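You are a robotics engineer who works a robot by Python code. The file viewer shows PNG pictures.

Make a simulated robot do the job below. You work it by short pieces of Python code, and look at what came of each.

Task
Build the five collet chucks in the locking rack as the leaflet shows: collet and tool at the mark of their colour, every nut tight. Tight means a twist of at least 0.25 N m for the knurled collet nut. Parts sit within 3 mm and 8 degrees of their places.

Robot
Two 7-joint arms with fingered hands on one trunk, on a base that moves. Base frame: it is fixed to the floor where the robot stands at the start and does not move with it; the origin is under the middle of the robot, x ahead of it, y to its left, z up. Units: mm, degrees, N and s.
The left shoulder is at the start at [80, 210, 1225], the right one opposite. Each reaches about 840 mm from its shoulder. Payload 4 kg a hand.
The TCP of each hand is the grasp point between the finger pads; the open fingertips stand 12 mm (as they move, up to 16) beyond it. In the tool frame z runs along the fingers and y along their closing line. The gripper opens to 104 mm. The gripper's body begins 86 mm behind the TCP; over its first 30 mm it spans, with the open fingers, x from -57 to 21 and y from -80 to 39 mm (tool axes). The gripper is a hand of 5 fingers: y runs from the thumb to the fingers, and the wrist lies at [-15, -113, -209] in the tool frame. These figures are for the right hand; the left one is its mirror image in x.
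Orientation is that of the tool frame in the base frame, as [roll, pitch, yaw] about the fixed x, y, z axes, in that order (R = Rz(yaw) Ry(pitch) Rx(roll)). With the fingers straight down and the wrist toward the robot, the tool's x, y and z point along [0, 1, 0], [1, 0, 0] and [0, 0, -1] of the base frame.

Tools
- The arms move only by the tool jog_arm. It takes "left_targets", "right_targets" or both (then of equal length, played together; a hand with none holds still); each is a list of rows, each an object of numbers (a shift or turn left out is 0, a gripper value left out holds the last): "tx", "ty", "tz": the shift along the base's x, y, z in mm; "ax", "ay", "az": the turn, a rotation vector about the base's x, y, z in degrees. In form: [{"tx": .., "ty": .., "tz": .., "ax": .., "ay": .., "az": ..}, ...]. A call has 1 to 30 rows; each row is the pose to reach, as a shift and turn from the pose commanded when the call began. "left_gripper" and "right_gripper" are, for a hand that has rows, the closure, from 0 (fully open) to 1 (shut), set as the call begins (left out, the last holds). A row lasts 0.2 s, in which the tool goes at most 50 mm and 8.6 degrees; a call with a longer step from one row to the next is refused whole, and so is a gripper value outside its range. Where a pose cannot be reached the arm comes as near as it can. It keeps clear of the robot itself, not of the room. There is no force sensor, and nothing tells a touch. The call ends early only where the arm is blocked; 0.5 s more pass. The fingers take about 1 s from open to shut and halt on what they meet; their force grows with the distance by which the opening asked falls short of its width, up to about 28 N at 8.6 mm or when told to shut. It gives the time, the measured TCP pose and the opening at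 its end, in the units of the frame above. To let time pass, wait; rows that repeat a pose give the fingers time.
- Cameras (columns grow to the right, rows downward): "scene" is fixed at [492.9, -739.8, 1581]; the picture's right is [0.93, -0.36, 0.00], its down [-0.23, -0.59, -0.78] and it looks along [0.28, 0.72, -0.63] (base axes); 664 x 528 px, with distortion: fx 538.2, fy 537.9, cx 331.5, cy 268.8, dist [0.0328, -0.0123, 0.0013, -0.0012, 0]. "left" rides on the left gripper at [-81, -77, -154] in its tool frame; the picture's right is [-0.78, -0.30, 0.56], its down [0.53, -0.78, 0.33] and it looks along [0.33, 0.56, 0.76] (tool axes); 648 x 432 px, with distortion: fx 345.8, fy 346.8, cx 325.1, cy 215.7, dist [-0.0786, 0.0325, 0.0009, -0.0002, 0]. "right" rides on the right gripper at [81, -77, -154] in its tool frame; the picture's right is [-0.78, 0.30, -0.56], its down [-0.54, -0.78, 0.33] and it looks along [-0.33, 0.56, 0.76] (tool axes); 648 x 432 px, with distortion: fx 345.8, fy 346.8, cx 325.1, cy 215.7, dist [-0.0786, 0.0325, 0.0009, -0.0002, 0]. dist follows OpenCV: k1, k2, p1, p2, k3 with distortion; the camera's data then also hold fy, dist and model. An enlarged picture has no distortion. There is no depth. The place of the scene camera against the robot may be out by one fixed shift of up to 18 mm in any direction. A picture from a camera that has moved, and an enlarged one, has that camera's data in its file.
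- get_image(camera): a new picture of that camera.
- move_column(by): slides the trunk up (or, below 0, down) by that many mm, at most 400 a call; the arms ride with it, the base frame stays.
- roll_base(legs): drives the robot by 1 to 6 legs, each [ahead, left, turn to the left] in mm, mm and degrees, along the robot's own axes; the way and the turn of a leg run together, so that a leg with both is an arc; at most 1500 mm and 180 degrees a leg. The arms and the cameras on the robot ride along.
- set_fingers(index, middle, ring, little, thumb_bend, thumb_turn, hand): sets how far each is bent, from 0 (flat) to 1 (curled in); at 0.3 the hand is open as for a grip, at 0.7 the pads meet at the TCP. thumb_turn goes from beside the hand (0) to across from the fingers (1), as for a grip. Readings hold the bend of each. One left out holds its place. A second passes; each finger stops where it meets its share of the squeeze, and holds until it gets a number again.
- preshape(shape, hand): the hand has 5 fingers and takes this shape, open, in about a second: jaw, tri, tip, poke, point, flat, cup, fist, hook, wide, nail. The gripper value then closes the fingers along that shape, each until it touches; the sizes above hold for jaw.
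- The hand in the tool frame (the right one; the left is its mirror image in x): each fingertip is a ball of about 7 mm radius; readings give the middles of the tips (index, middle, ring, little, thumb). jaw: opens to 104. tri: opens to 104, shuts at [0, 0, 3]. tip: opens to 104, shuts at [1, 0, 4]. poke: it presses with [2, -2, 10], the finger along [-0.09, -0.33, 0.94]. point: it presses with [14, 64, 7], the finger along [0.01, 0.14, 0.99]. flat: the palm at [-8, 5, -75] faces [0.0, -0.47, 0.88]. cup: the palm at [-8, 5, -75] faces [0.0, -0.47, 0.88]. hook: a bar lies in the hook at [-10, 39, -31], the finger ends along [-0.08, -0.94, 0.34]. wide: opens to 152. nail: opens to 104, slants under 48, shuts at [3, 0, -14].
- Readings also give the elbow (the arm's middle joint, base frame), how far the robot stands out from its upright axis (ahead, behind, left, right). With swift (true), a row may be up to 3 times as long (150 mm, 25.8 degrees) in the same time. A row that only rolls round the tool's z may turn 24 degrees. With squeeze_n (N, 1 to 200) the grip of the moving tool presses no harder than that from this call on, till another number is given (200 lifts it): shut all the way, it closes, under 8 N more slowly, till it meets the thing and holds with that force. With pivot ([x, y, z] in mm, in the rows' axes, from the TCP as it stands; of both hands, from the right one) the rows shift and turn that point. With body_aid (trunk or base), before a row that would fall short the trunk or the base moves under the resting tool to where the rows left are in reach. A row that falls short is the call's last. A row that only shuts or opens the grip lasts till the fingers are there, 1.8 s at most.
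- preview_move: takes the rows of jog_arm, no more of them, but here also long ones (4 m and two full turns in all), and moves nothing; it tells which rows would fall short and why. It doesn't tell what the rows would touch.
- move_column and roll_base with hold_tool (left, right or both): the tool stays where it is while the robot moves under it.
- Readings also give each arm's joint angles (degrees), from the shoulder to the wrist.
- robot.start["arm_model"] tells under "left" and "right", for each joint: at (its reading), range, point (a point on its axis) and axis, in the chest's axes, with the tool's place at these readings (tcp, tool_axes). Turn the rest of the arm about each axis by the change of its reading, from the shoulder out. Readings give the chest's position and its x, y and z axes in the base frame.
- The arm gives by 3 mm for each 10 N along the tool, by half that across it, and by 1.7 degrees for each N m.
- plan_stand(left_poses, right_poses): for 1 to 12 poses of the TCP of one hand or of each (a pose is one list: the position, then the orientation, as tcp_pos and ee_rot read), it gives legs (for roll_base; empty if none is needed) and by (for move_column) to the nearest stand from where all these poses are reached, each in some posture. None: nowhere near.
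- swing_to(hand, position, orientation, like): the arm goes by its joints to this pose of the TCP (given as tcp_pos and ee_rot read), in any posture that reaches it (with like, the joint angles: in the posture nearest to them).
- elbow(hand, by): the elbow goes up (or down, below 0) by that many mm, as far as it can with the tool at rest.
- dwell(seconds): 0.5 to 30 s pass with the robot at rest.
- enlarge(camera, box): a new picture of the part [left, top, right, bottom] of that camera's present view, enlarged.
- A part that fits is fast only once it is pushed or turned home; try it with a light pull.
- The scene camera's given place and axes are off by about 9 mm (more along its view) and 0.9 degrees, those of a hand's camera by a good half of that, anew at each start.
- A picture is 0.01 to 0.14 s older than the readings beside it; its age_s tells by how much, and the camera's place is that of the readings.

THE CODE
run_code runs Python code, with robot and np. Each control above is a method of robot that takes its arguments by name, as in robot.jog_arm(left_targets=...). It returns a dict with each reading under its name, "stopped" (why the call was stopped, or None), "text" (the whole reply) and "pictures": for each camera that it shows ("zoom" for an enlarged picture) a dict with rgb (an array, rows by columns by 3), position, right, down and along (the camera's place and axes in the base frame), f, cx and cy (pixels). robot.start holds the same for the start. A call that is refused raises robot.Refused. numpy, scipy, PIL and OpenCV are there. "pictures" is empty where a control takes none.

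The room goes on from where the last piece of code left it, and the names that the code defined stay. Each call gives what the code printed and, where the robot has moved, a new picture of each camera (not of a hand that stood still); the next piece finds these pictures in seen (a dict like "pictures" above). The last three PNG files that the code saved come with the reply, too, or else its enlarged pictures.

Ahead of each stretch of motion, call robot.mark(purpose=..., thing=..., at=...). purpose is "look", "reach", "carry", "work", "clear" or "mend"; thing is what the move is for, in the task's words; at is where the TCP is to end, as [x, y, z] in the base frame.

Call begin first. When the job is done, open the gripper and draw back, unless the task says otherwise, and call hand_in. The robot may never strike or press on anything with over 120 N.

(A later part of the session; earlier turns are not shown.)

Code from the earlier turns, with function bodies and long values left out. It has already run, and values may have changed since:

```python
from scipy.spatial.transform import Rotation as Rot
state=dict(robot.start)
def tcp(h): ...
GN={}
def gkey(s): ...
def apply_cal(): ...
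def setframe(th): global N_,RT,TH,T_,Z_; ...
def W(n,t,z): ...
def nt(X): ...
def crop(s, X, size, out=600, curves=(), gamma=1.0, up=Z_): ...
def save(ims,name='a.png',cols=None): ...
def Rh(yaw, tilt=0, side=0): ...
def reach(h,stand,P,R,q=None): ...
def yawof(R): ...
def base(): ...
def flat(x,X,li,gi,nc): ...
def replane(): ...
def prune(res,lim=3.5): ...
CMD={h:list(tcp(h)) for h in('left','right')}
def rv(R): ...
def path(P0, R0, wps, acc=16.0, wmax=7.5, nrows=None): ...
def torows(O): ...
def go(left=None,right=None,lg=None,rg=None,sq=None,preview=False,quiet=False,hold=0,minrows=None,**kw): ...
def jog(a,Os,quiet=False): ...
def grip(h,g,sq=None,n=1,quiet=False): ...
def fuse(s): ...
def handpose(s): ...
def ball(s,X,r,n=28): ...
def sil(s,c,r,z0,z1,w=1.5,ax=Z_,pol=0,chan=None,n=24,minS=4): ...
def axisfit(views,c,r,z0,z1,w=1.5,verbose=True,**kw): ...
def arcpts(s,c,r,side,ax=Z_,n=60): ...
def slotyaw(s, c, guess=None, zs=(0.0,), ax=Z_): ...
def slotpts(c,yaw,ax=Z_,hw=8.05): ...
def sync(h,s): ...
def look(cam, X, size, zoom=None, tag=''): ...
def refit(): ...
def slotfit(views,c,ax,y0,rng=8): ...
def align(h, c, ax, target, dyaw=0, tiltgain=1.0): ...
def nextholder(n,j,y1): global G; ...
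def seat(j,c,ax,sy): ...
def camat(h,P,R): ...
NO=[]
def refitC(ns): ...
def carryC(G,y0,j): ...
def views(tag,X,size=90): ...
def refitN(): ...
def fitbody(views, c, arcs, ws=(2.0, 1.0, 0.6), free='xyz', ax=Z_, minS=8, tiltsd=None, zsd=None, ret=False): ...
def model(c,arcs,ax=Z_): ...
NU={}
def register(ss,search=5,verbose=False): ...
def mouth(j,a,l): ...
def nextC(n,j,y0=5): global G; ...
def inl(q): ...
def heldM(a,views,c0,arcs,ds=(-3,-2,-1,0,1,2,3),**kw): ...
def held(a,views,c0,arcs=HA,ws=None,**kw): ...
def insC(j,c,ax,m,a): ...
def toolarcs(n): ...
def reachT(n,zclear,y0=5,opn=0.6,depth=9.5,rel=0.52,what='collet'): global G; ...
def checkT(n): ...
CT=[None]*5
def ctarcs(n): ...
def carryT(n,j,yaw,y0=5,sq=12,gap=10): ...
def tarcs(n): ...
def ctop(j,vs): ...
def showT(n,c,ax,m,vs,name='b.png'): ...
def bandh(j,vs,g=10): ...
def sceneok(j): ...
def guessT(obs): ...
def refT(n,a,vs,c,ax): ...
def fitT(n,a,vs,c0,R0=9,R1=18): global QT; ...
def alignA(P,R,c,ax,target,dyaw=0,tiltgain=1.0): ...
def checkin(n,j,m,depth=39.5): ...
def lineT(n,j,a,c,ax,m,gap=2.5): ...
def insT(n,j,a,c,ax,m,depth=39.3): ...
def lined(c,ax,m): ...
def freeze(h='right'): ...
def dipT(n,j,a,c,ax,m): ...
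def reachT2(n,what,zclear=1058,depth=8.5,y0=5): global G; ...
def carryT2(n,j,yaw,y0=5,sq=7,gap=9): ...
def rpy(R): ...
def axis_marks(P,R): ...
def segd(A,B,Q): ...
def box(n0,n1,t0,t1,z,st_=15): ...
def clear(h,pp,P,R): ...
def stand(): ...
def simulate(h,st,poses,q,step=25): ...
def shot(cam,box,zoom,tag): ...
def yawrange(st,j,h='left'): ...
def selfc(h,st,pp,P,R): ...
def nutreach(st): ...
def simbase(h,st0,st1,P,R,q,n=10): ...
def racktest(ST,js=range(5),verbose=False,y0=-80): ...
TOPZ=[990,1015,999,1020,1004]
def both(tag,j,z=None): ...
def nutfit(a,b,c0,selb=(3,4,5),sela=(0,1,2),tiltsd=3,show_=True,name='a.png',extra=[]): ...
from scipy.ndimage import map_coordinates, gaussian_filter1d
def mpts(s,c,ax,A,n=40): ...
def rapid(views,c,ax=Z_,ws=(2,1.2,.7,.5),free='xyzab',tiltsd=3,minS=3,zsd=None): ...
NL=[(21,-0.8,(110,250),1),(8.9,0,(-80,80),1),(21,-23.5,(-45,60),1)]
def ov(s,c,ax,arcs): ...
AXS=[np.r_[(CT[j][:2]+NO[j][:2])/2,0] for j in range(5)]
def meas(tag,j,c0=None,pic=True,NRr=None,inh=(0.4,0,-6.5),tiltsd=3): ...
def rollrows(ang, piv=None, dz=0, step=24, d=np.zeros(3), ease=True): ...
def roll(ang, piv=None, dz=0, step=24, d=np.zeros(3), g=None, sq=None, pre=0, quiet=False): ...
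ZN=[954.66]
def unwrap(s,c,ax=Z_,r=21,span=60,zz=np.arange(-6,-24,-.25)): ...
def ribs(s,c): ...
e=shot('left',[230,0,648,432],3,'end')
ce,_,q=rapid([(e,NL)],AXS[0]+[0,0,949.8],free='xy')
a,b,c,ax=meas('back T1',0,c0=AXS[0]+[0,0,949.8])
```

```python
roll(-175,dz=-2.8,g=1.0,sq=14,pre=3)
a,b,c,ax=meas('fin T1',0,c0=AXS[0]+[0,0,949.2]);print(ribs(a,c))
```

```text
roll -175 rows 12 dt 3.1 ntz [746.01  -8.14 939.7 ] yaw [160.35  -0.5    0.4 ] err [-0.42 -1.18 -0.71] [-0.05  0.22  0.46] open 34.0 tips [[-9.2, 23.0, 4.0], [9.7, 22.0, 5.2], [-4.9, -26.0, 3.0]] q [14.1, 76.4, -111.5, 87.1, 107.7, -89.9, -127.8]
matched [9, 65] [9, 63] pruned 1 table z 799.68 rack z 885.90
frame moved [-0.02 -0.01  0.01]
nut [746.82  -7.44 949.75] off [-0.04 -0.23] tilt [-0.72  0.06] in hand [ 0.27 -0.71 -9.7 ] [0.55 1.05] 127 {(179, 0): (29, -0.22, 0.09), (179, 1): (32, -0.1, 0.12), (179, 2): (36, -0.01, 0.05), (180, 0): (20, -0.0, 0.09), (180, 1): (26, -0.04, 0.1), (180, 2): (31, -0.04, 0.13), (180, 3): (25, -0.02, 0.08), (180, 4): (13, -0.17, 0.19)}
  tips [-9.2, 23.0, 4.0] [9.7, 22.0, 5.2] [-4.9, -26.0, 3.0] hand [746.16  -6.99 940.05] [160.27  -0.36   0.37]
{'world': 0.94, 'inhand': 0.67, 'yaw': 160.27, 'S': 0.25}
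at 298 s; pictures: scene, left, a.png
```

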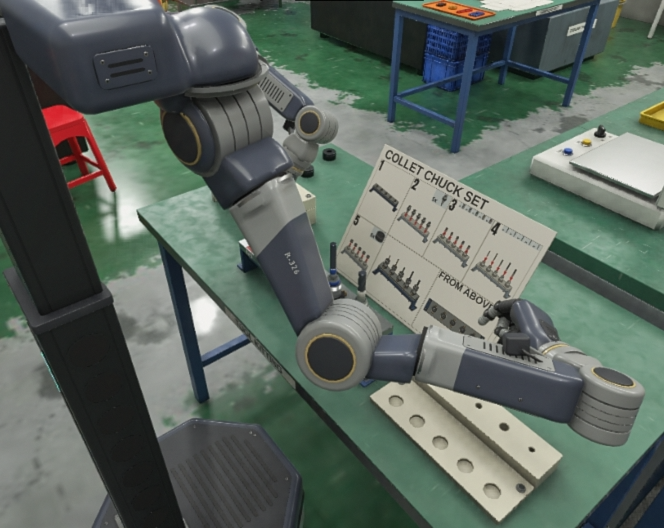

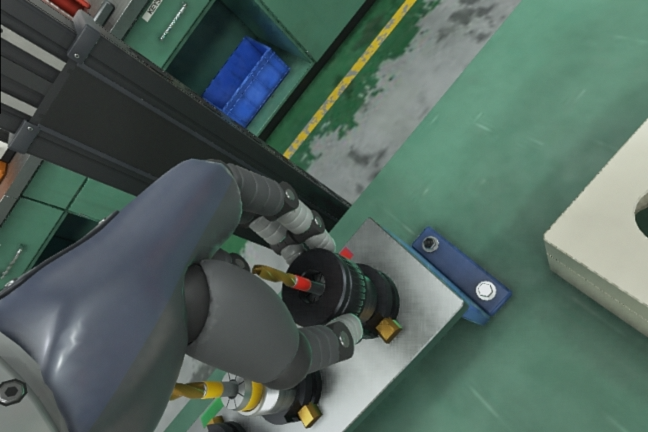

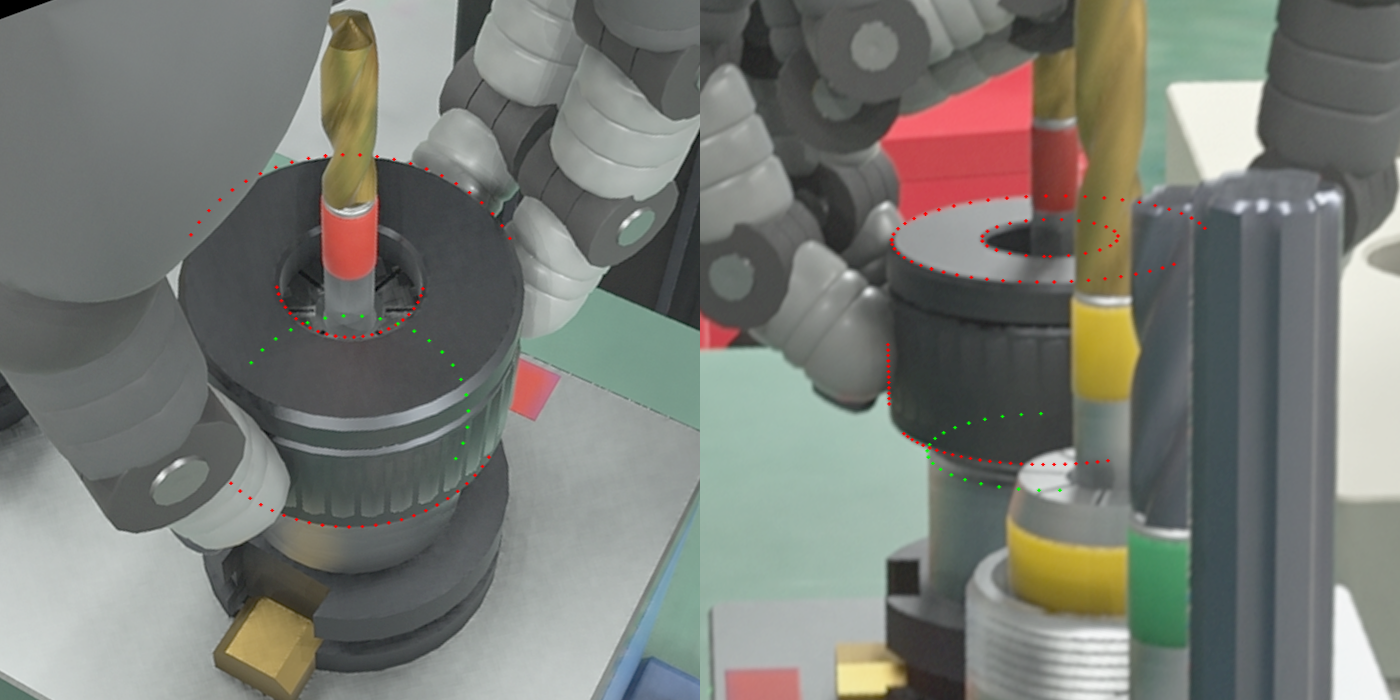

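```python
f1=a
roll(-33,dz=-.3,g=1.0,sq=200,pre=3,step=8)
a,b,c,ax=meas('fin2 T1',0,c0=AXS[0]+[0,0,949.5]);print(ribs(a,c),'cmd yaw',yawof(CMD['left'][1]),state['left_bend'])
```

```text
roll -33 rows 8 dt 1.9 ntz [746.21  -7.47 940.3 ] yaw [128.05  -0.5   -0.2 ] err [-0.22 -0.51  0.19] [ 0.44 -0.26  1.17] open 29.7 tips [[-9.2, 23.0, 4.0], [9.7, 22.0, 5.2], [-4.2, -24.9, 2.6]] q [3.6, 78.4, -114.7, 88.6, 99.7, -96.2, -145.5]
matched [6, 65] [6, 65] pruned 0 table z 799.68 rack z 885.90
frame moved [-0.03 -0.01  0.  ]
nut [745.41  -7.26 948.4 ] off [-1.42 -0.03] tilt [-0.82  0.1 ] in hand [ 1.18  0.2  -8.7 ] [0.27 1.05] 99 {(181, 0): (25, -0.02, 0.11), (181, 1): (32, -0.04, 0.1), (181, 2): (30, 0.0, 0.03), (182, 0): (12, 0.17, 0.22), (182, 1): (20, -0.07, 0.17), (182, 2): (17, -0.05, 0.14), (182, 3): (20, -0.03, 0.13), (182, 4): (6, -0.18, 0.1)}
  tips [-9.2, 23.0, 4.0] [9.7, 22.0, 5.2] [-4.2, -24.9, 2.6] hand [746.46  -6.61 939.7 ] [128.01  -0.46  -0.32]
{'world': 9.24, 'inhand': 1.23, 'yaw': 128.01, 'S': 0.23} cmd yaw [126.88  -0.31   0.28] [0.58, 0.59, 1.0, 1.0, 0.56, 0.99]
at 300 s; pictures: scene, left, a.png
```

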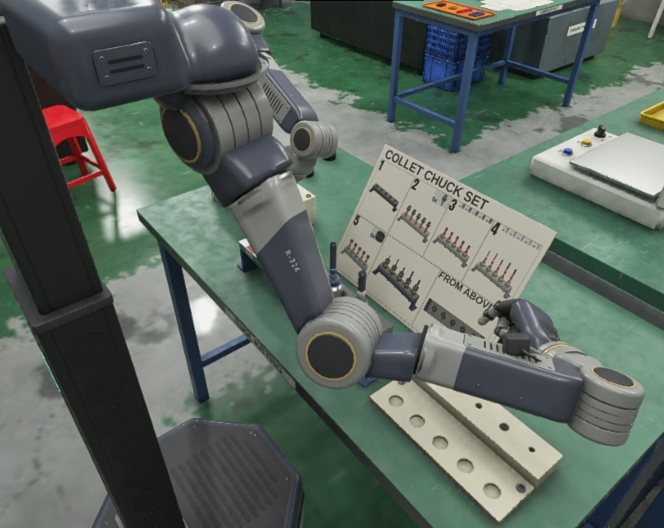

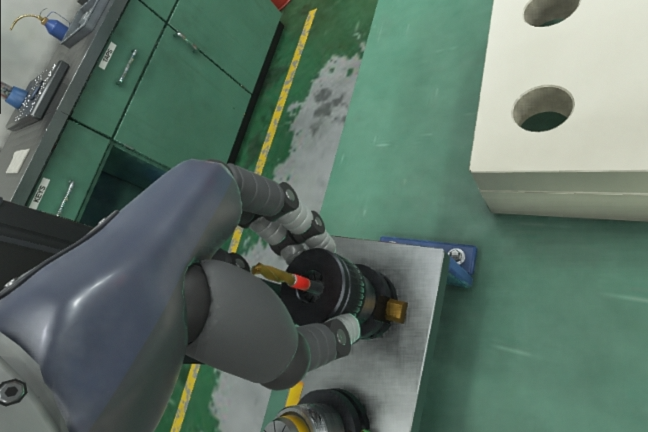

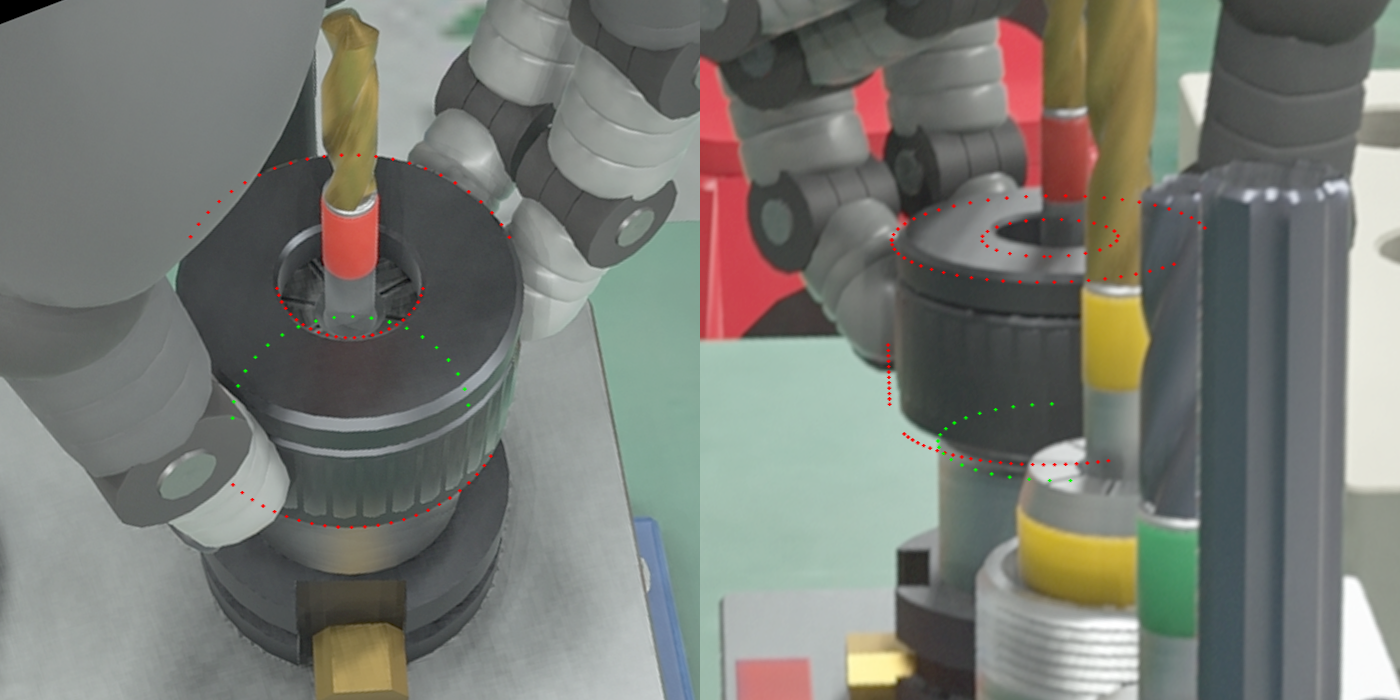

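```python
f2=a;y_load=yawof(tcp('left')[1])[0]
robot.mark(purpose='clear',thing='collet nut',at=[float(x) for x in np.r_[CT[0][:2],1040]])
O=np.array([[0,0,.3,0,0,0],[0,0,1,0,0,0],[0,0,3,0,0,0]],float);r=jog({'left_targets':torows(O),'left_gripper':.45},{'left':O})
a,b,c,ax=meas('rel T1',0,c0=AXS[0]+[0,0,949.5]);print(ribs(a,c),'spring back',y_load-yawof(tcp('left')[1])[0],yawof(handpose(f2)[1])[0]-yawof(handpose(a)[1])[0])
```

```text
left rows 3 t 302.8 ntz [746.93  -6.12 942.8 ] ypr [126.95  -0.6   -0.2 ] err [ 0.5   0.84 -0.31] [ 0.52 -0.21  0.07] open 57.4 q [3.5, 78.8, -114.5, 89.0, 99.8, -96.7, -146.1]
matched [7, 67] [6, 65] pruned 0 table z 799.70 rack z 885.91
frame moved [0.   0.02 0.01]
nut [746.79  -7.23 949.56] off [-0.05 -0.02] tilt [0.01 0.45] in hand [ 0.73 -0.51 -6.53] [-0.45  0.95] 127 {(183, 0): (26, -0.22, 0.06), (183, 1): (29, -0.03, 0.09), (183, 2): (37, 0.0, 0.05), (184, 0): (19, -0.0, 0.18), (184, 1): (29, 0.03, 0.1), (184, 2): (29, -0.05, 0.18), (184, 3): (28, -0.06, 0.09), (184, 4): (20, 0.16, 0.09)}
  tips [-8.6, 34.5, 4.0] [8.7, 36.4, 4.4] [-0.1, -37.2, 3.0] hand [747.05  -6.32 943.04] [126.92  -0.59  -0.18]
{'world': 0.39, 'inhand': 3.47, 'yaw': 126.92, 'S': 0.56} spring back 1.099650902603031 1.0984144161842408
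at 303 s; pictures: scene, left, a.png
```

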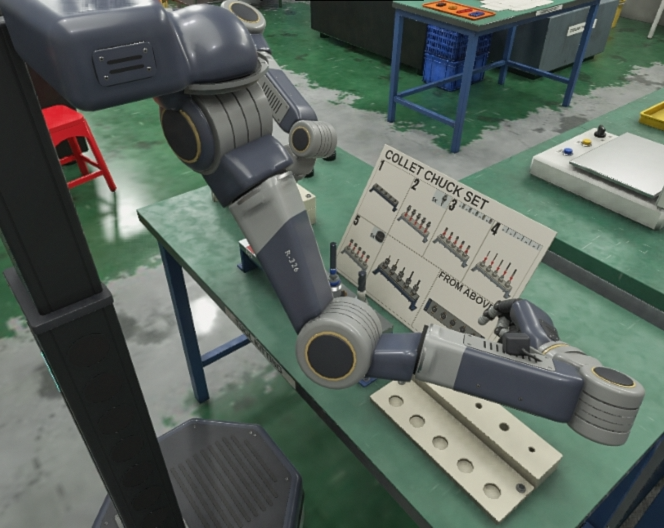

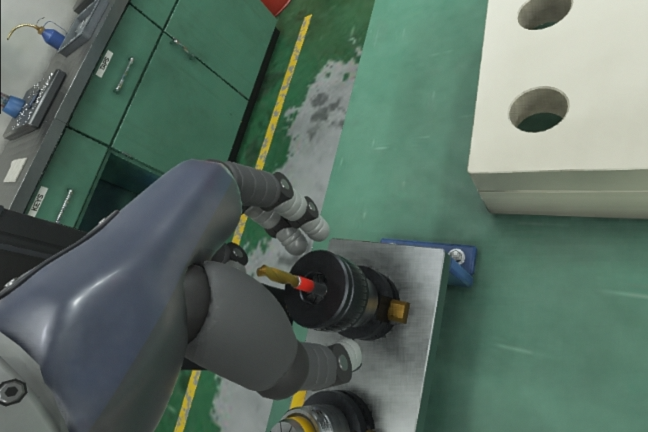

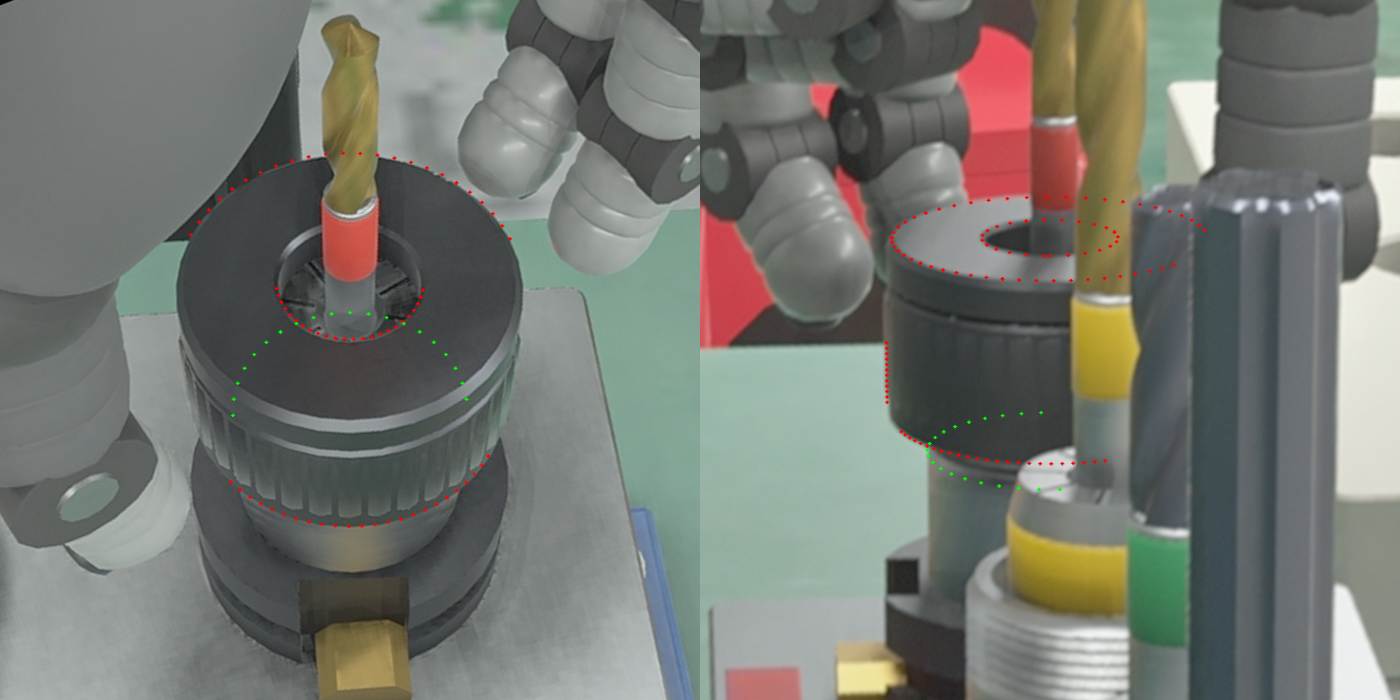

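```python
def pathy(P0,y0,wps,acc=16.,wmax=20.,nrows=None):
    k=45/wmax;V=np.array([np.r_[P0,0]]+[np.r_[w[0],(w[1]-y0)*k] for w in wps]);vs=[0]+[w[2] if len(w)>2 else 45 for w in wps];bs=[0]+[w[3] if len(w)>3 else 0 for w in wps]
    L=lambda d:np.maximum(np.linalg.norm(d[...,:3],axis=-1),abs(d[...,3]));S=[V[0]];vm=[vs[1]];cur=V[0]
    for i in range(1,len(V)):
        b=bs[i] if i<len(V)-1 else 0
        if b>0:
            l0,l1=L(V[i]-V[i-1]),L(V[i+1]-V[i]);A=V[i]+(V[i-1]-V[i])*min(b/l0,.5 if i>1 else .9);B=V[i]+(V[i+1]-V[i])*min(b/l1,.5 if i<len(V)-2 else .9)
        else: A=B=V[i]
        for u in np.linspace(0,1,60)[1:]: S.append(cur+(A-cur)*u);vm.append(vs[i])
        if b>0:
            for u in np.linspace(0,1,40)[1:]: S.append((1-u)**2*A+2*u*(1-u)*V[i]+u*u*B);vm.append(vs[i]*(1-u)+vs[i+1]*u)
        cur=B
    S=np.array(S);ds=L(np.diff(S,axis=0))+1e-9;v=np.array(vm,float);v[0]=min(v[0],acc*.5);v[-1]=min(v[-1],acc*.25)
    for i in range(1,len(v)): v[i]=min(v[i],np.sqrt(v[i-1]**2+2*acc*ds[i-1]))
    for i in range(len(v)-2,-1,-1): v[i]=min(v[i],np.sqrt(v[i+1]**2+2*acc*ds[i]))
    T=np.r_[0,np.cumsum(ds/((v[1:]+v[:-1])/2))];n=max(nrows or 0,int(np.ceil(T[-1]-1e-6)),1);tt=np.linspace(0,T[-1],n+1)[1:]
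    Q=np.stack([np.interp(tt,T,S[:,j]) for j in range(4)],1);return np.c_[Q[:,:3]-P0,np.zeros((n,2)),Q[:,3]/k]
def cyaw():
    y=yawof(CMD['left'][1])[0];return y-360 if y>70 else y
def simO(O,st=None,q=None,every=2,P0=None,R0=None):
    st=stand() if st is None else st;q=state['left_joint angles'] if q is None else q;P0=CMD['left'][0] if P0 is None else P0;R0=CMD['left'][1] if R0 is None else R0;prev=np.zeros(6)
    for i,o in enumerate(O):
        for u in(.33,.66,1):
            x=prev+(o-prev)*u;P=P0+x[:3];R=Rot.from_rotvec(np.radians(x[3:])).as_matrix()@R0;q,e,pp=reach('left',st,P,R,q)
        prev=o
        if i%every==0 or i==len(O)-1 or e>1: print('  ',i,nt(P).round(),round(yawof(R)[0]),'err %.0f'%e,q.round(),'elbow',pp[3].round(),clear('left',pp,P,R),round(selfc('left',st,pp,P,R)))
    return q
def goy(wps,g=None,sq=None,preview=False,pre=0,**kw):
    O=pathy(CMD['left'][0],cyaw(),wps,**kw)
    if pre: O=np.vstack([np.c_[np.zeros((pre,2)),.3*np.arange(1,pre+1),np.zeros((pre,3))],O])
    a={'left_targets':torows(O)}
    if preview: simO(O);r=robot.preview_move(**a);print(len(O),r['text'].split('left fingertips')[0]);return O
    if g is not None: a['left_gripper']=g
    if sq is not None: a['squeeze_n']=sq
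    return jog(a,{'left':O})
sync('left',a);print(cyaw())
Pd=NU['d']+[0,0,48];P0=CMD['left'][0]
wp=[(P0+[0,0,85],-150,45,20),(W(830,110,1030),-60,45,60),(W(1060,290,930),20,45,50),(Pd,25,30)]
O=goy(wp,preview=True)
```

```text
sync left [ 0.62  0.64 -0.07] [ 0.5  -0.19  0.03]
-233.07967111261007
   0 [747.  -6. 950.] 134 err 0 [   6.   78. -112.   87.  101.  -98. -143.] elbow [ 817.  178. 1269.] (23, 'wrist', 'tools') 195
   2 [747.  -6. 982.] 165 err 0 [  17.   78. -105.   89.  110.  -95. -122.] elbow [ 800.  235. 1264.] (67, 'wrist', 'tools') 206
   4 [ 747.   -6. 1021.] -157 err 0 [ 33.  76. -98.  98. 113. -86. -94.] elbow [ 757.  307. 1252.] (119, 'wrist', 'tools') 190
   6 [ 776.   34. 1029.] -119 err 0 [ 55.  71. -95. 105. 106. -77. -71.] elbow [ 673.  374. 1228.] (148, 'wrist', 'tools') 157
   8 [ 811.   84. 1029.] -81 err 0 [ 73.  67. -95. 112.  94. -67. -46.] elbow [ 586.  401. 1208.] (183, 'wrist', 'tools') 140
   10 [ 868.  140. 1013.] -47 err 0 [ 80.  63. -95. 110.  75. -59. -20.] elbow [ 550.  398. 1188.] (196, 'cam', 'tools') 174
   12 [932. 190. 986.] -25 err 0 [ 77.  57. -91. 100.  59. -57.  -3.] elbow [ 563.  380. 1160.] (186, 'wrist', 'stand') 238
   14 [996. 240. 958.] -2 err 0 [ 67.  51. -82.  86.  42. -57.  15.] elbow [ 597.  353. 1134.] (158, 'wrist', 'stand') 246
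   16 [1054.  286.  925.] 17 err 0 [ 54.  50. -73.  68.  29. -55.  32.] elbow [ 644.  325. 1127.] (132, 'wrist', 'stand') 230
   18 [1085.  310.  881.] 24 err 0 [ 44.  51. -67.  50.  25. -47.  36.] elbow [ 676.  302. 1127.] (104, 'wrist', 'stand') 220
   19 [1089.  313.  872.] 25 err 0 [ 42.  51. -66.  47.  25. -46.  36.] elbow [ 682.  296. 1127.] (99, 'wrist', 'stand') 217
20 every row is in reach
at 303 s; pictures: scene
```

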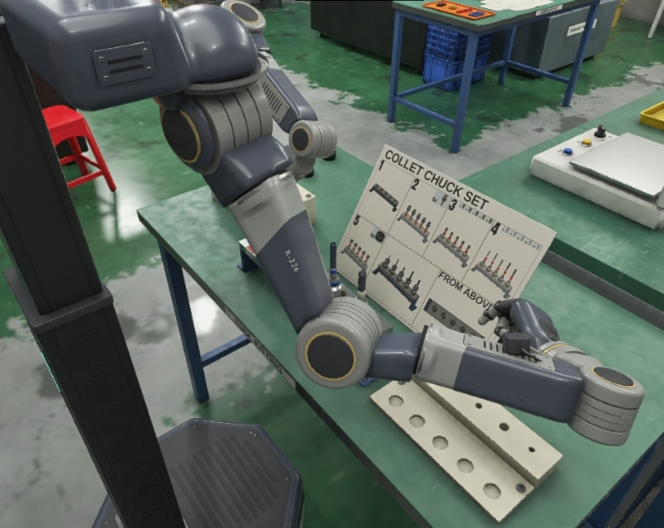

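```python
robot.mark(purpose='reach',thing='collet nut',at=[float(x) for x in NU['d']-[0,0,6]])
try:
    r=goy(wp)
except robot.Refused as ex:
    print('refused',ex)
def hovermeas(k):
    s=shot('left',[100,0,648,432],3,'hover '+k);register([s]);apply_cal();P,R=handpose(s)
    c,_,q=max([rapid([(s,NL)],NU[k]+W(dn,dt,0),free='xy',ws=(2.5,1.2,.6)) for dn in(-3,0,3) for dt in(-3,0,3)],key=lambda o:inl(o[2]))
    print('nut',nt(c),'moved',nt(c-NU[k]),q,'GN',GN.get(gkey(s)));save([crop(s,c-[0,0,10],140,700,ov(s,c,Z_,NL),gamma=.6)]);return s,c
sA,cn=hovermeas('d')
```

```text
refused row 2 steps farther than a row can; nothing moved
matched [7] [6] pruned 0 table z 799.70 rack z 885.91
frame moved [0. 0. 0.]
nut [1086.4   310.42  823.99] moved [-3. -3.  0.] {} GN [ 0.02 -0.26  0.07 -0.03  0.   -0.04]
at 303 s; pictures: scene, a.png
```

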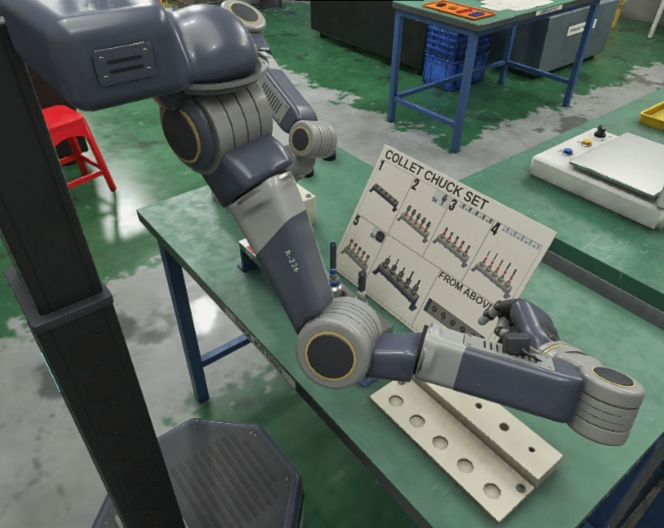

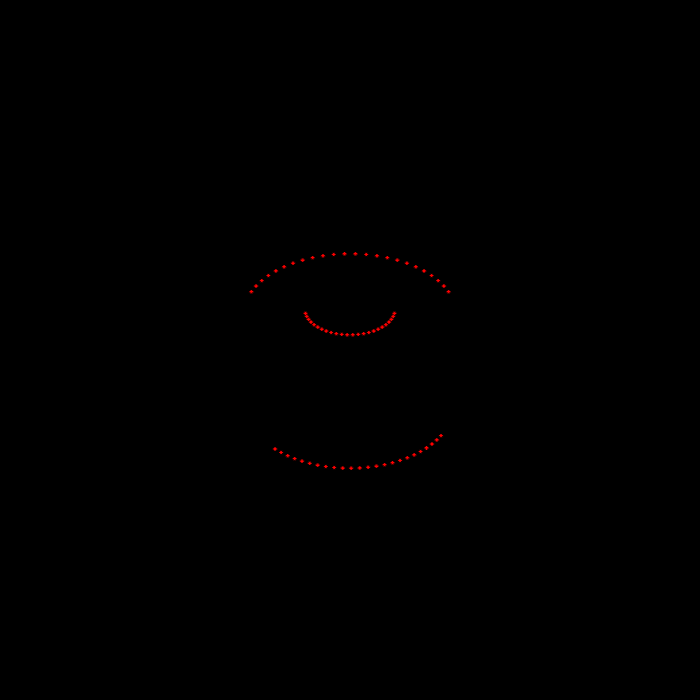

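```python
def goy(wps,g=None,sq=None,preview=False,pre=0,roll0=0,wmax=8.2,**kw):
    O=pathy(CMD['left'][0],cyaw()+roll0,wps,wmax=wmax,**kw)
    if roll0:
        O[:,5]+=roll0;n=int(np.ceil(abs(roll0)/23.9+.7));w=np.ones(n);w[0]=.6;w[-1]=.7;u=np.cumsum(w)/w.sum();O=np.vstack([np.c_[np.zeros((n,5)),roll0*u],O])
    if pre: O=np.vstack([np.c_[np.zeros((pre,2)),.3*np.arange(1,pre+1),np.zeros((pre,3))],O])
    a={'left_targets':torows(O)}
    if preview: simO(O);r=robot.preview_move(**a);print(len(O),r['text'].split('left fingertips')[0]);return O
    if g is not None: a['left_gripper']=g
    if sq is not None: a['squeeze_n']=sq
    return jog(a,{'left':O})
wp=[(P0+[0,0,85],-62,45,20),(W(830,110,1025),-38,45,60),(W(1062,292,925),16,45,50),(Pd,25,30)]
O=goy(wp,roll0=148,preview=True)
r=goy(wp,roll0=148)
sA,cn=hovermeas('d')
```

```text
0 [747.  -6. 943.] 141 err 0 [   8.   76. -112.   86.  102.  -96. -139.] elbow [ 813.  189. 1260.] (22, 'wrist', 'tools') 201
   2 [747.  -6. 943.] -172 err 0 [  26.   69. -105.   88.  105.  -87. -110.] elbow [ 770.  271. 1221.] (49, 'wrist', 'tools') 210
   4 [747.  -6. 943.] -125 err 0 [  49.   60. -105.  101.   94.  -71.  -76.] elbow [ 681.  341. 1176.] (49, 'wrist', 'tools') 182
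   6 [747.  -6. 943.] -85 err 0 [  70.   52. -114.  116.   68.  -57.  -37.] elbow [ 590.  363. 1144.] (49, 'wrist', 'tools') 140
   8 [747.  -6. 974.] -77 err 0 [  72.   53. -112.  122.   62.  -59.  -24.] elbow [ 584.  367. 1147.] (75, 'wrist', 'tools') 109
   10 [ 752.    0. 1026.] -61 err 0 [  71.   55. -105.  132.   54.  -66.    1.] elbow [ 586.  371. 1154.] (126, 'wrist', 'tools') 62
   12 [ 801.   70. 1026.] -46 err 0 [  81.   61. -103.  128.   59.  -61.    2.] elbow [ 547.  394. 1180.] (159, 'wrist', 'tools') 97
   14 [ 860.  133. 1012.] -31 err 0 [  83.   61. -100.  118.   57.  -58.    6.] elbow [ 539.  395. 1182.] (173, 'cam', 'tools') 160
   16 [924. 184. 984.] -16 err 0 [ 78.  57. -95. 104.  49. -57.  13.] elbow [ 559.  380. 1160.] (180, 'cam', 'tools') 225
   18 [989. 235. 956.] -1 err 0 [ 68.  52. -85.  88.  40. -57.  20.] elbow [ 593.  357. 1138.] (157, 'wrist', 'stand') 248
   20 [1051.  283.  925.] 14 err 0 [ 55.  51. -75.  69.  33. -53.  28.] elbow [ 640.  332. 1132.] (131, 'wrist', 'stand') 234
   22 [1084.  310.  881.] 23 err 0 [ 45.  51. -69.  50.  27. -47.  36.] elbow [ 675.  305. 1130.] (104, 'wrist', 'stand') 221
   23 [1089.  313.  872.] 25 err 0 [ 42.  51. -67.  47.  26. -45.  37.] elbow [ 682.  298. 1129.] (99, 'wrist', 'stand') 218
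24 every row is in reach

left rows 24 t 308.6 ntz [1089.97  312.01  872.1 ] ypr [24.75 -0.4   0.2 ] err [ 0.57 -1.41  0.11] [ 0.26  0.33 -0.25] open 57.3 q [46.0, 60.5, -90.5, 49.6, 37.5, -42.0, 49.4]
matched [6] [8] pruned 0 table z 799.69 rack z 885.90
frame moved [-0.   -0.   -0.01]
nut [1089.72  313.38  823.98] moved [ 0.31 -0.02  0.  ] {(186, 0): (40, -0.14, 0.07), (186, 1): (39, 0.03, 0.05), (186, 2): (40, -0.2, 0.06)} GN [-0.15  0.24  0.    0.02  0.01  0.02]
at 309 s; pictures: scene, left, a.png
```

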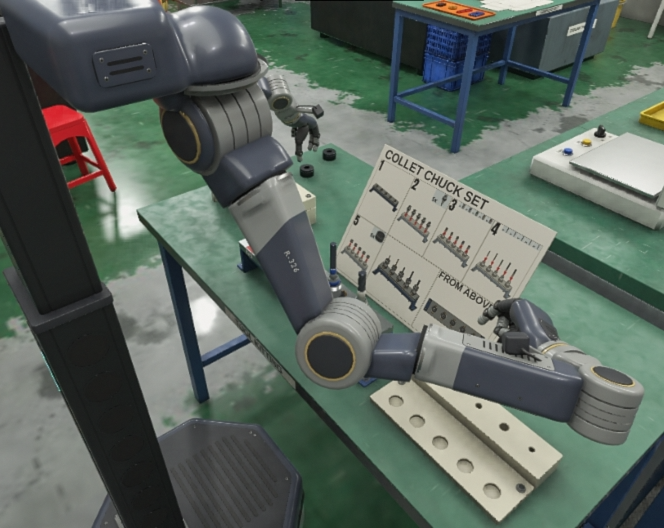

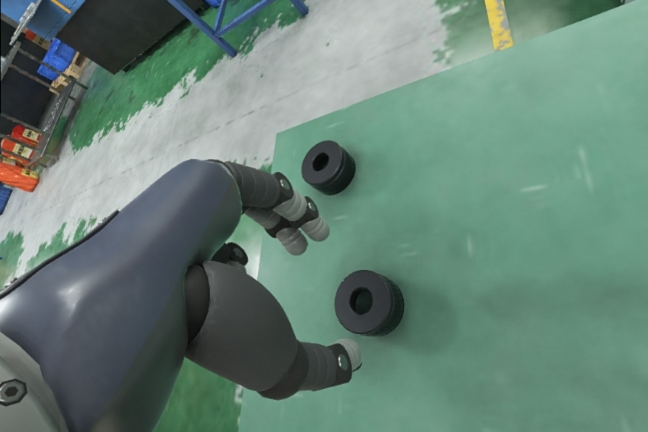

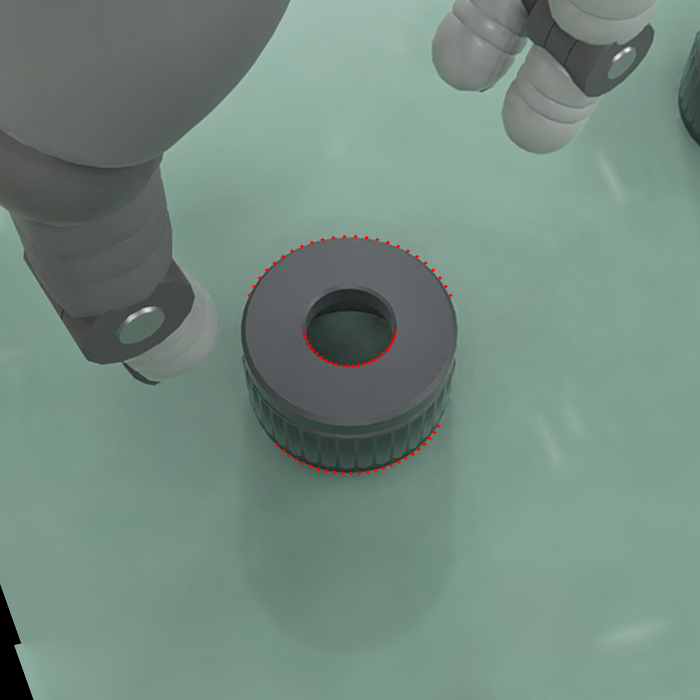

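```python
def pick(k,s,cn,yaw,depth=6.0):
    NU[k]=cn;sync('left',s);R=Rh(yaw);P=cn+[0,0,-depth]
    r=go(left=[(P+[0,0,28],R,22,10),(P,R,16)])
    s2=shot('left',[230,100,560,432],3,'at '+k);apply_cal();c,_,q=rapid([(s2,NL)],cn,free='xy',ws=(2.5,1.2,.6));Ph,Rr=handpose(s2);ih=Rr.T@(c-Ph);print('in hand before closing',ih,q)
    if np.hypot(*ih[:2])>2.5 or inl(q)<20: save([crop(s2,cn-[0,0,10],120,700,ov(s2,c,Z_,NL),gamma=.6)]);return None
    grip('left',1.0,sq=14)
    s3=shot('left',[230,100,560,432],3,'grip '+k);apply_cal();c,_,q=rapid([(s3,NL)],c,free='xy',ws=(2.5,1.2,.6));Ph,Rr=handpose(s3);ih=Rr.T@(c-Ph);print('in hand',ih,q)
    save([crop(s3,cn-[0,0,10],100,700,ov(s3,c,Z_,NL),gamma=.6)]);return ih
ih=pick('d',sA,cn,25)
```

```text
sync left [ 0.12 -1.17 -0.27] [ 0.29  0.34 -0.2 ]
left rows 4 t 309.8 ntz [1089.72  312.92  818.  ] ypr [24.85 -0.2  -0.4 ] err [-0.   -0.46  0.02] [-0.28 -0.35 -0.15] open 57.3 q [40.6, 56.0, -88.9, 37.7, 37.7, -33.5, 47.1]
in hand before closing [ 0.41 -0.05 -5.8 ] {(187, 0): (40, -0.23, 0.05), (187, 1): (39, 0.05, 0.07), (187, 2): (40, -0.09, 0.02)}
left rows 1 t 311.5 ntz [1090.86  312.89  817.3 ] ypr [24.85 -0.2  -0.4 ] err [ 1.14 -0.49 -0.68] [-0.28 -0.35 -0.15] open 33.4 q [40.4, 55.9, -88.9, 37.4, 37.8, -33.3, 47.1]
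  tips [[-9.3, 22.7, 3.9], [8.3, 23.5, 3.9], [24.4, -7.7, -60.0], [36.4, -8.3, -65.6], [0.3, -25.7, 2.6]] [0.58, 0.57, 0.98, 0.99, 0.56, 1.0]
in hand [ 0.62 -0.21 -6.11] {(188, 0): (40, -0.06, 0.04), (188, 1): (39, 0.04, 0.08), (188, 2): (39, -0.08, 0.04)}
at 311 s; pictures: scene, left, a.png
```

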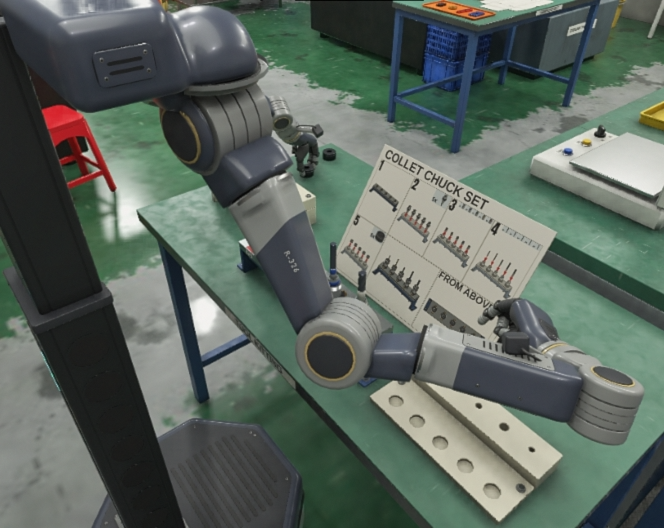

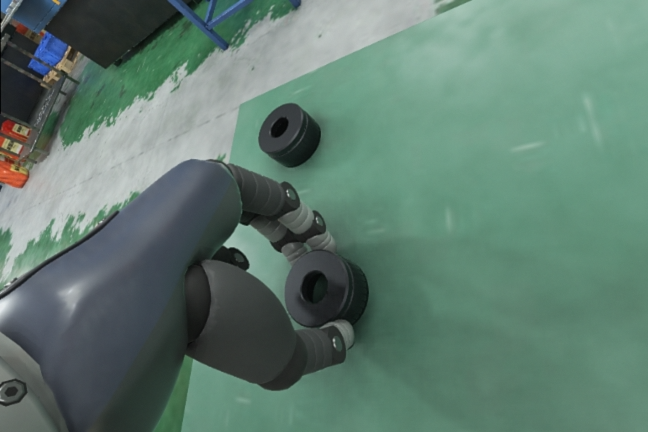

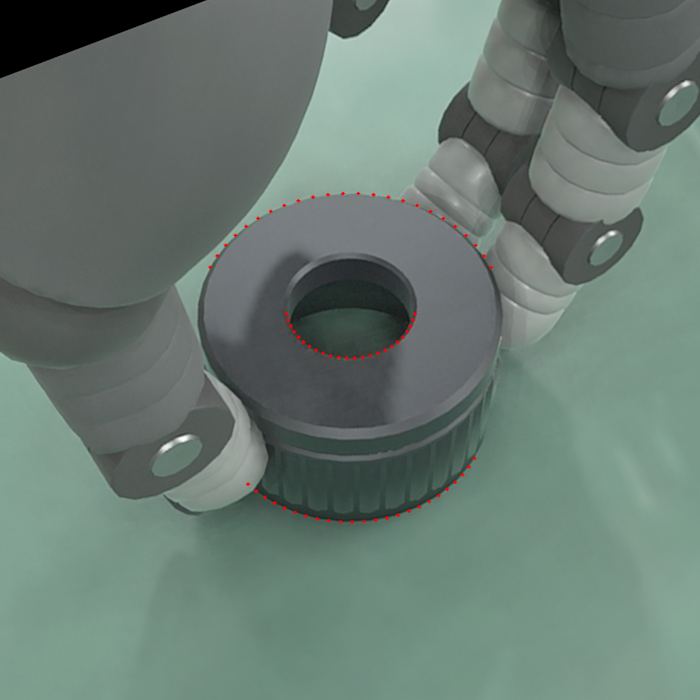

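```python
AXS=[np.r_[(CT[j][:2]+NO[j][:2])/2,0] for j in range(5)]
j=1;Ph=AXS[j]+[0,0,TOPZ[j]+27];P0=CMD['left'][0]
wp=[(P0+[0,0,70],22,35,40),(W(900,130,1030),0,45,90),(W(775,-45,1056),-15,45,25),(Ph,-15,20)]
O=goy(wp,preview=True)
q=simO(O,every=99);Oa=pathy(Ph,-15,[(Ph-[0,0,95],-15)]);q=simO(Oa,q=q,P0=Ph,R0=Rh(-15),every=99)
for k in range(2):
    q=simO(rollrows(-255),q=q,P0=Ph-[0,0,95],R0=Rh(-15));q=simO(rollrows(255),q=q,P0=Ph-[0,0,95],R0=Rh(-270),every=3)
```

```text
0 [1090.  313.  833.] 24 err 0 [ 40.  56. -85.  38.  37. -36.  43.] elbow [ 701.  306. 1151.] (70, 'wrist', 'stand') 222
   2 [1075.  299.  897.] 20 err 0 [ 49.  56. -81.  57.  34. -48.  39.] elbow [ 672.  331. 1151.] (114, 'wrist', 'stand') 233
   4 [1020.  246.  940.] 14 err 0 [ 59.  51. -81.  81.  29. -60.  37.] elbow [ 626.  341. 1131.] (142, 'wrist', 'stand') 238
   6 [964. 192. 982.] 7 err 0 [ 65.  48. -83. 100.  28. -71.  36.] elbow [ 598.  339. 1117.] (183, 'wrist', 'stand') 216
   8 [ 909.  134. 1018.] 1 err 0 [ 67.  47. -86. 115.  27. -81.  39.] elbow [ 593.  339. 1114.] (175, 'cam', 'tools') 177
   10 [ 856.   68. 1039.] -5 err 0 [ 60.  49. -91. 127.  26. -89.  49.] elbow [ 620.  338. 1124.] (158, 'wrist', 'tools') 117
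   12 [ 805.   -3. 1050.] -11 err 0 [ 43.  54. -95. 132.  24. -97.  65.] elbow [ 689.  313. 1146.] (140, 'wrist', 'tools') 68
   14 [ 764.  -61. 1051.] -15 err 0 [  23.   63.  -97.  132.   27. -102.   84.] elbow [ 763.  255. 1185.] (125, 'wrist', 'tools') 30
   16 [ 748.  -86. 1042.] -15 err 0 [  13.   71. -102.  130.   32. -100.   99.] elbow [ 799.  214. 1229.] (115, 'wrist', 'tools') 13
17 every row is in reach

   0 [1090.  313.  833.] 24 err 0 [ 40.  56. -85.  38.  37. -36.  43.] elbow [ 701.  306. 1151.] (70, 'wrist', 'stand') 222
   16 [ 748.  -86. 1042.] -15 err 0 [  13.   71. -102.  130.   32. -100.   99.] elbow [ 799.  214. 1229.] (115, 'wrist', 'tools') 13
   0 [ 748.  -86. 1030.] -15 err 0 [  13.   73. -106.  129.   31.  -97.  102.] elbow [ 803.  212. 1241.] (103, 'wrist', 'tools') 14
   4 [748. -86. 947.] -15 err 0 [  19.   59. -119.  120.   12.  -90.   99.] elbow [ 766.  231. 1172.] (32, 'wrist', 'tools') 62
   0 [748. -86. 947.] -28 err 0 [  25.   61. -122.  122.   11.  -78.   87.] elbow [ 760.  260. 1185.] (32, 'wrist', 'tools') 70
   2 [748. -86. 947.] -74 err 0 [  31.   80. -126.  117.   38.  -31.   40.] elbow [ 772.  297. 1282.] (32, 'wrist', 'tools') 127
   4 [748. -86. 947.] -120 err 0 [   8.  102. -143.  100.   -5.   22.   72.] elbow [ 810.  181. 1400.] (32, 'wrist', 'tools') 166
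   6 [748. -86. 947.] -165 err 0 [   7.   87. -121.   82.  -48.   65.   71.] elbow [ 821.  182. 1313.] (32, 'wrist', 'tools') 206
   8 [748. -86. 947.] 149 err 0 [  -6.   80. -112.   74.  -66.   91.   46.] elbow [ 822.  117. 1277.] (33, 'wrist', 'tools') 188
   10 [748. -86. 947.] 103 err 0 [ -17.   84. -117.   80.  -79.   97.   19.] elbow [ 816.   59. 1297.] (29, 'wrist', 'tools') 151
   11 [748. -86. 947.] 90 err 0 [ -19.   85. -119.   83.  -83.   96.   12.] elbow [ 814.   49. 1305.] (30, 'wrist', 'tools') 129
   0 [748. -86. 947.] 103 err 0 [ -17.   84. -118.   80.  -78.   97.   19.] elbow [ 816.   58. 1299.] (29, 'wrist', 'tools') 151
   3 [748. -86. 947.] 172 err 0 [   2.   77. -109.   77.  -64.   85.   61.] elbow [ 818.  162. 1261.] (32, 'wrist', 'tools') 196
   6 [748. -86. 947.] -120 err 0 [  31.   69. -109.  100.  -82.   52.  121.] elbow [ 757.  293. 1221.] (32, 'wrist', 'tools') 166
   9 [748. -86. 947.] -51 err 12 [ 103.   13. -140.  121. -162.   74.  170.] elbow [ 495.  208. 1031.] (32, 'wrist', 'tools') 103
   10 [748. -86. 947.] -28 err 107 [ 105.    6. -145.  118. -162.   80.  170.] elbow [ 502.  175. 1023.] (32, 'wrist', 'tools') 103
   11 [748. -86. 947.] -15 err 155 [ 105.    3. -145.  116. -162.   83.  170.] elbow [ 506.  160. 1021.] (32, 'wrist', 'tools') 107
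   0 [748. -86. 947.] -28 err 107 [ 105.    6. -145.  118. -162.   80.  170.] elbow [ 502.  175. 1023.] (32, 'wrist', 'tools') 103
   1 [748. -86. 947.] -51 err 12 [ 103.   13. -140.  121. -162.   74.  170.] elbow [ 495.  208. 1031.] (32, 'wrist', 'tools') 103
   2 [748. -86. 947.] -74 err 0 [  72.   16. -109.  117. -146.   78.  151.] elbow [ 535.  221. 1033.] (32, 'wrist', 'tools') 127
   4 [748. -86. 947.] -120 err 0 [  35.   37.  -84.  100. -109.   85.  118.] elbow [ 661.  251. 1081.] (32, 'wrist', 'tools') 166
   6 [748. -86. 947.] -165 err 0 [ 14.  60. -91.  82. -83.  90.  82.] elbow [ 771.  215. 1170.] (32, 'wrist', 'tools') 193
   8 [748. -86. 947.] 149 err 0 [  -4.   74. -104.   74.  -74.   97.   48.] elbow [ 816.  129. 1243.] (33, 'wrist', 'tools') 184
   10 [748. -86. 947.] 103 err 0 [ -17.   83. -116.   80.  -80.   98.   19.] elbow [ 816.   62. 1292.] (29, 'wrist', 'tools') 151
   11 [748. -86. 947.] 90 err 0 [ -19.   85. -119.   83.  -84.   97.   12.] elbow [ 814.   50. 1303.] (30, 'wrist', 'tools') 129
   0 [748. -86. 947.] 103 err 0 [ -17.   84. -118.   80.  -79.   97.   19.] elbow [ 816.   59. 1298.] (29, 'wrist', 'tools') 151
   3 [748. -86. 947.] 172 err 0 [   2.   77. -109.   77.  -64.   85.   61.] elbow [ 818.  162. 1261.] (32, 'wrist', 'tools') 196
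   6 [748. -86. 947.] -120 err 0 [  31.   69. -109.  100.  -82.   53.  121.] elbow [ 757.  293. 1221.] (32, 'wrist', 'tools') 166
   9 [748. -86. 947.] -51 err 12 [ 103.   13. -140.  121. -162.   74.  170.] elbow [ 495.  208. 1031.] (32, 'wrist', 'tools') 103
   10 [748. -86. 947.] -28 err 107 [ 105.    6. -145.  118. -162.   80.  170.] elbow [ 502.  175. 1023.] (32, 'wrist', 'tools') 103
   11 [748. -86. 947.] -15 err 155 [ 105.    3. -145.  116. -162.   83.  170.] elbow [ 506.  160. 1021.] (32, 'wrist', 'tools') 107
at 311 s; pictures: scene
```

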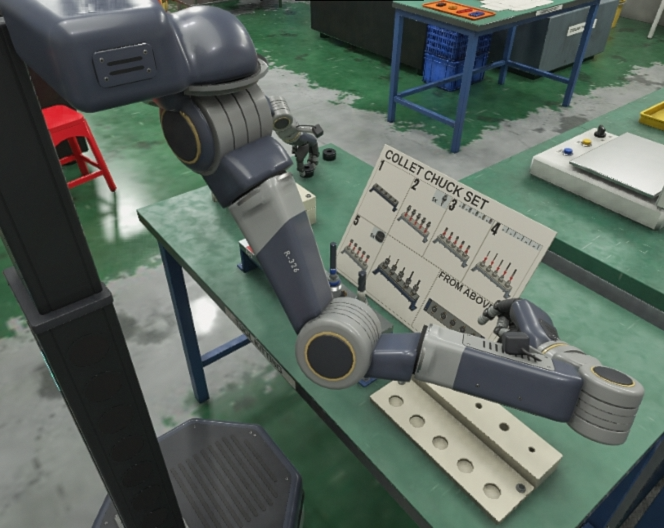

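```python
def simq(O,st,q,P0,R0):
    prev=np.zeros(6);em=0;m6=1e9;ez=1e9;cl=(1e9,);sc=1e9;dq=0
    for o in O:
        qa=np.array(q)
        for u in(.25,.5,.75,1):
            x=prev+(o-prev)*u;P=P0+x[:3];R=Rot.from_rotvec(np.radians(x[3:])).as_matrix()@R0;q,e,pp=reach('left',st,P,R,q);em=max(em,e);m6=min(m6,-q[5]);ez=min(ez,pp[3][2]);cl=min(cl,clear('left',pp,P,R));sc=min(sc,selfc('left',st,pp,P,R))
        prev=o;dq=max(dq,abs(q-qa).max())
    return q,'e%.0f m6 %.0f ez %.0f dq %.0f sc %.0f %s'%(em,m6,ez,dq,sc,cl)
def trial(st,j,y0,y1,q,P0,ya,via=None):
    Ph=AXS[j]+[0,0,TOPZ[j]+27];wp=[(P0+[0,0,70],ya,35,40)]+(via or [(W(900,130,1030),(ya+y0)/2,45,90)])+[(Ph+W(25,35,14),y0,45,25),(Ph,y0,20)]
    q,s=simq(pathy(P0,ya,wp,wmax=8),st,q,P0,Rh(ya));print(st,'T',j+1,y0,y1,'carry',s,q.round())
    Pl=np.r_[Ph[:2],947];q,s=simq(pathy(Ph,y0,[(Pl,y0)]),st,q,Ph,Rh(y0))
    for k in range(2):
        q,s=simq(rollrows(y1-y0),st,q,Pl,Rh(y0));print('     fwd',s,q.round());q,s=simq(rollrows(y0-y1),st,q,Pl,Rh(y1));print('     back',s,q.round())
for z in(1319,1370):
    st=(449,-79.4,.15,z)
    for y0 in(-20,-40):
        trial(st,1,y0,-260,state['left_joint angles'],CMD['left'][0]+[0,0,z-1319],25)
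```

```text
(449, -79.4, 0.15, 1319) T 2 -20 -260 carry e0 m6 34 ez 1099 dq 13 sc 17 (62, 'wrist', 'stand') [  16.   73. -103.  131.   32.  -95.   94.]
     fwd e0 m6 17 ez 1162 dq 61 sc 66 (29, 'wrist', 'tools') [ -16.   80. -113.   80.   96. -101. -162.]
     back e0 m6 60 ez 1056 dq 29 sc 65 (29, 'wrist', 'tools') [  48.   26. -119.  121.   -7.  -86.   57.]
     fwd e0 m6 42 ez 1063 dq 41 sc 66 (29, 'wrist', 'tools') [ -16.   80. -113.   80.   96. -101. -162.]
     back e0 m6 60 ez 1056 dq 29 sc 65 (29, 'wrist', 'tools') [  48.   26. -119.  121.   -7.  -86.   57.]
(449, -79.4, 0.15, 1319) T 2 -40 -260 carry e0 m6 34 ez 1104 dq 13 sc 41 (62, 'wrist', 'stand') [  30.   62. -100.  132.   30.  -83.   60.]
     fwd e0 m6 35 ez 1142 dq 41 sc 83 (29, 'wrist', 'tools') [ -16.   80. -113.   80.   96. -101. -162.]
     back e0 m6 61 ez 1071 dq 26 sc 80 (29, 'wrist', 'tools') [  56.   32. -120.  122.    7.  -73.   36.]
     fwd e0 m6 50 ez 1079 dq 32 sc 83 (29, 'wrist', 'tools') [ -16.   80. -113.   80.   96. -101. -162.]
     back e0 m6 61 ez 1071 dq 26 sc 80 (29, 'wrist', 'tools') [  56.   32. -120.  122.    7.  -73.   36.]
(449, -79.4, 0.15, 1370) T 2 -20 -260 carry e0 m6 34 ez 1099 dq 13 sc 33 (101, 'wrist', 'stand') [  38.   24. -105.  126.   -6.  -96.   51.]
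     fwd e0 m6 -95 ez 1145 dq 56 sc 110 (29, 'wrist', 'tools') [ -19.   76. -118.   74.  -86.   95.   16.]
     back e124 m6 -95 ez 1074 dq 35 sc 137 (29, 'wrist', 'tools') [ 105.    7. -145.  108. -162.   72.  170.]
     fwd e112 m6 -96 ez 1075 dq 26 sc 137 (29, 'wrist', 'tools') [ -19.   76. -118.   74.  -86.   95.   16.]
     back e124 m6 -95 ez 1074 dq 35 sc 137 (29, 'wrist', 'tools') [ 105.    7. -145.  108. -162.   72.  170.]
(449, -79.4, 0.15, 1370) T 2 -40 -260 carry e0 m6 34 ez 1126 dq 13 sc 54 (101, 'wrist', 'stand') [  44.   39. -108.  128.   14.  -81.   41.]
     fwd e0 m6 22 ez 1166 dq 41 sc 123 (29, 'wrist', 'tools') [ -17.   73. -115.   74.   90.  -98. -164.]
     back e0 m6 56 ez 1121 dq 34 sc 120 (29, 'wrist', 'tools') [  60.   33. -129.  115.    3.  -62.   40.]
     fwd e0 m6 33 ez 1136 dq 38 sc 123 (29, 'wrist', 'tools') [ -17.   73. -115.   74.   90.  -98. -164.]
     back e0 m6 56 ez 1121 dq 34 sc 120 (29, 'wrist', 'tools') [  60.   33. -129.  115.    3.  -62.   40.]
at 311 s; pictures: none, as the robot has not moved
```

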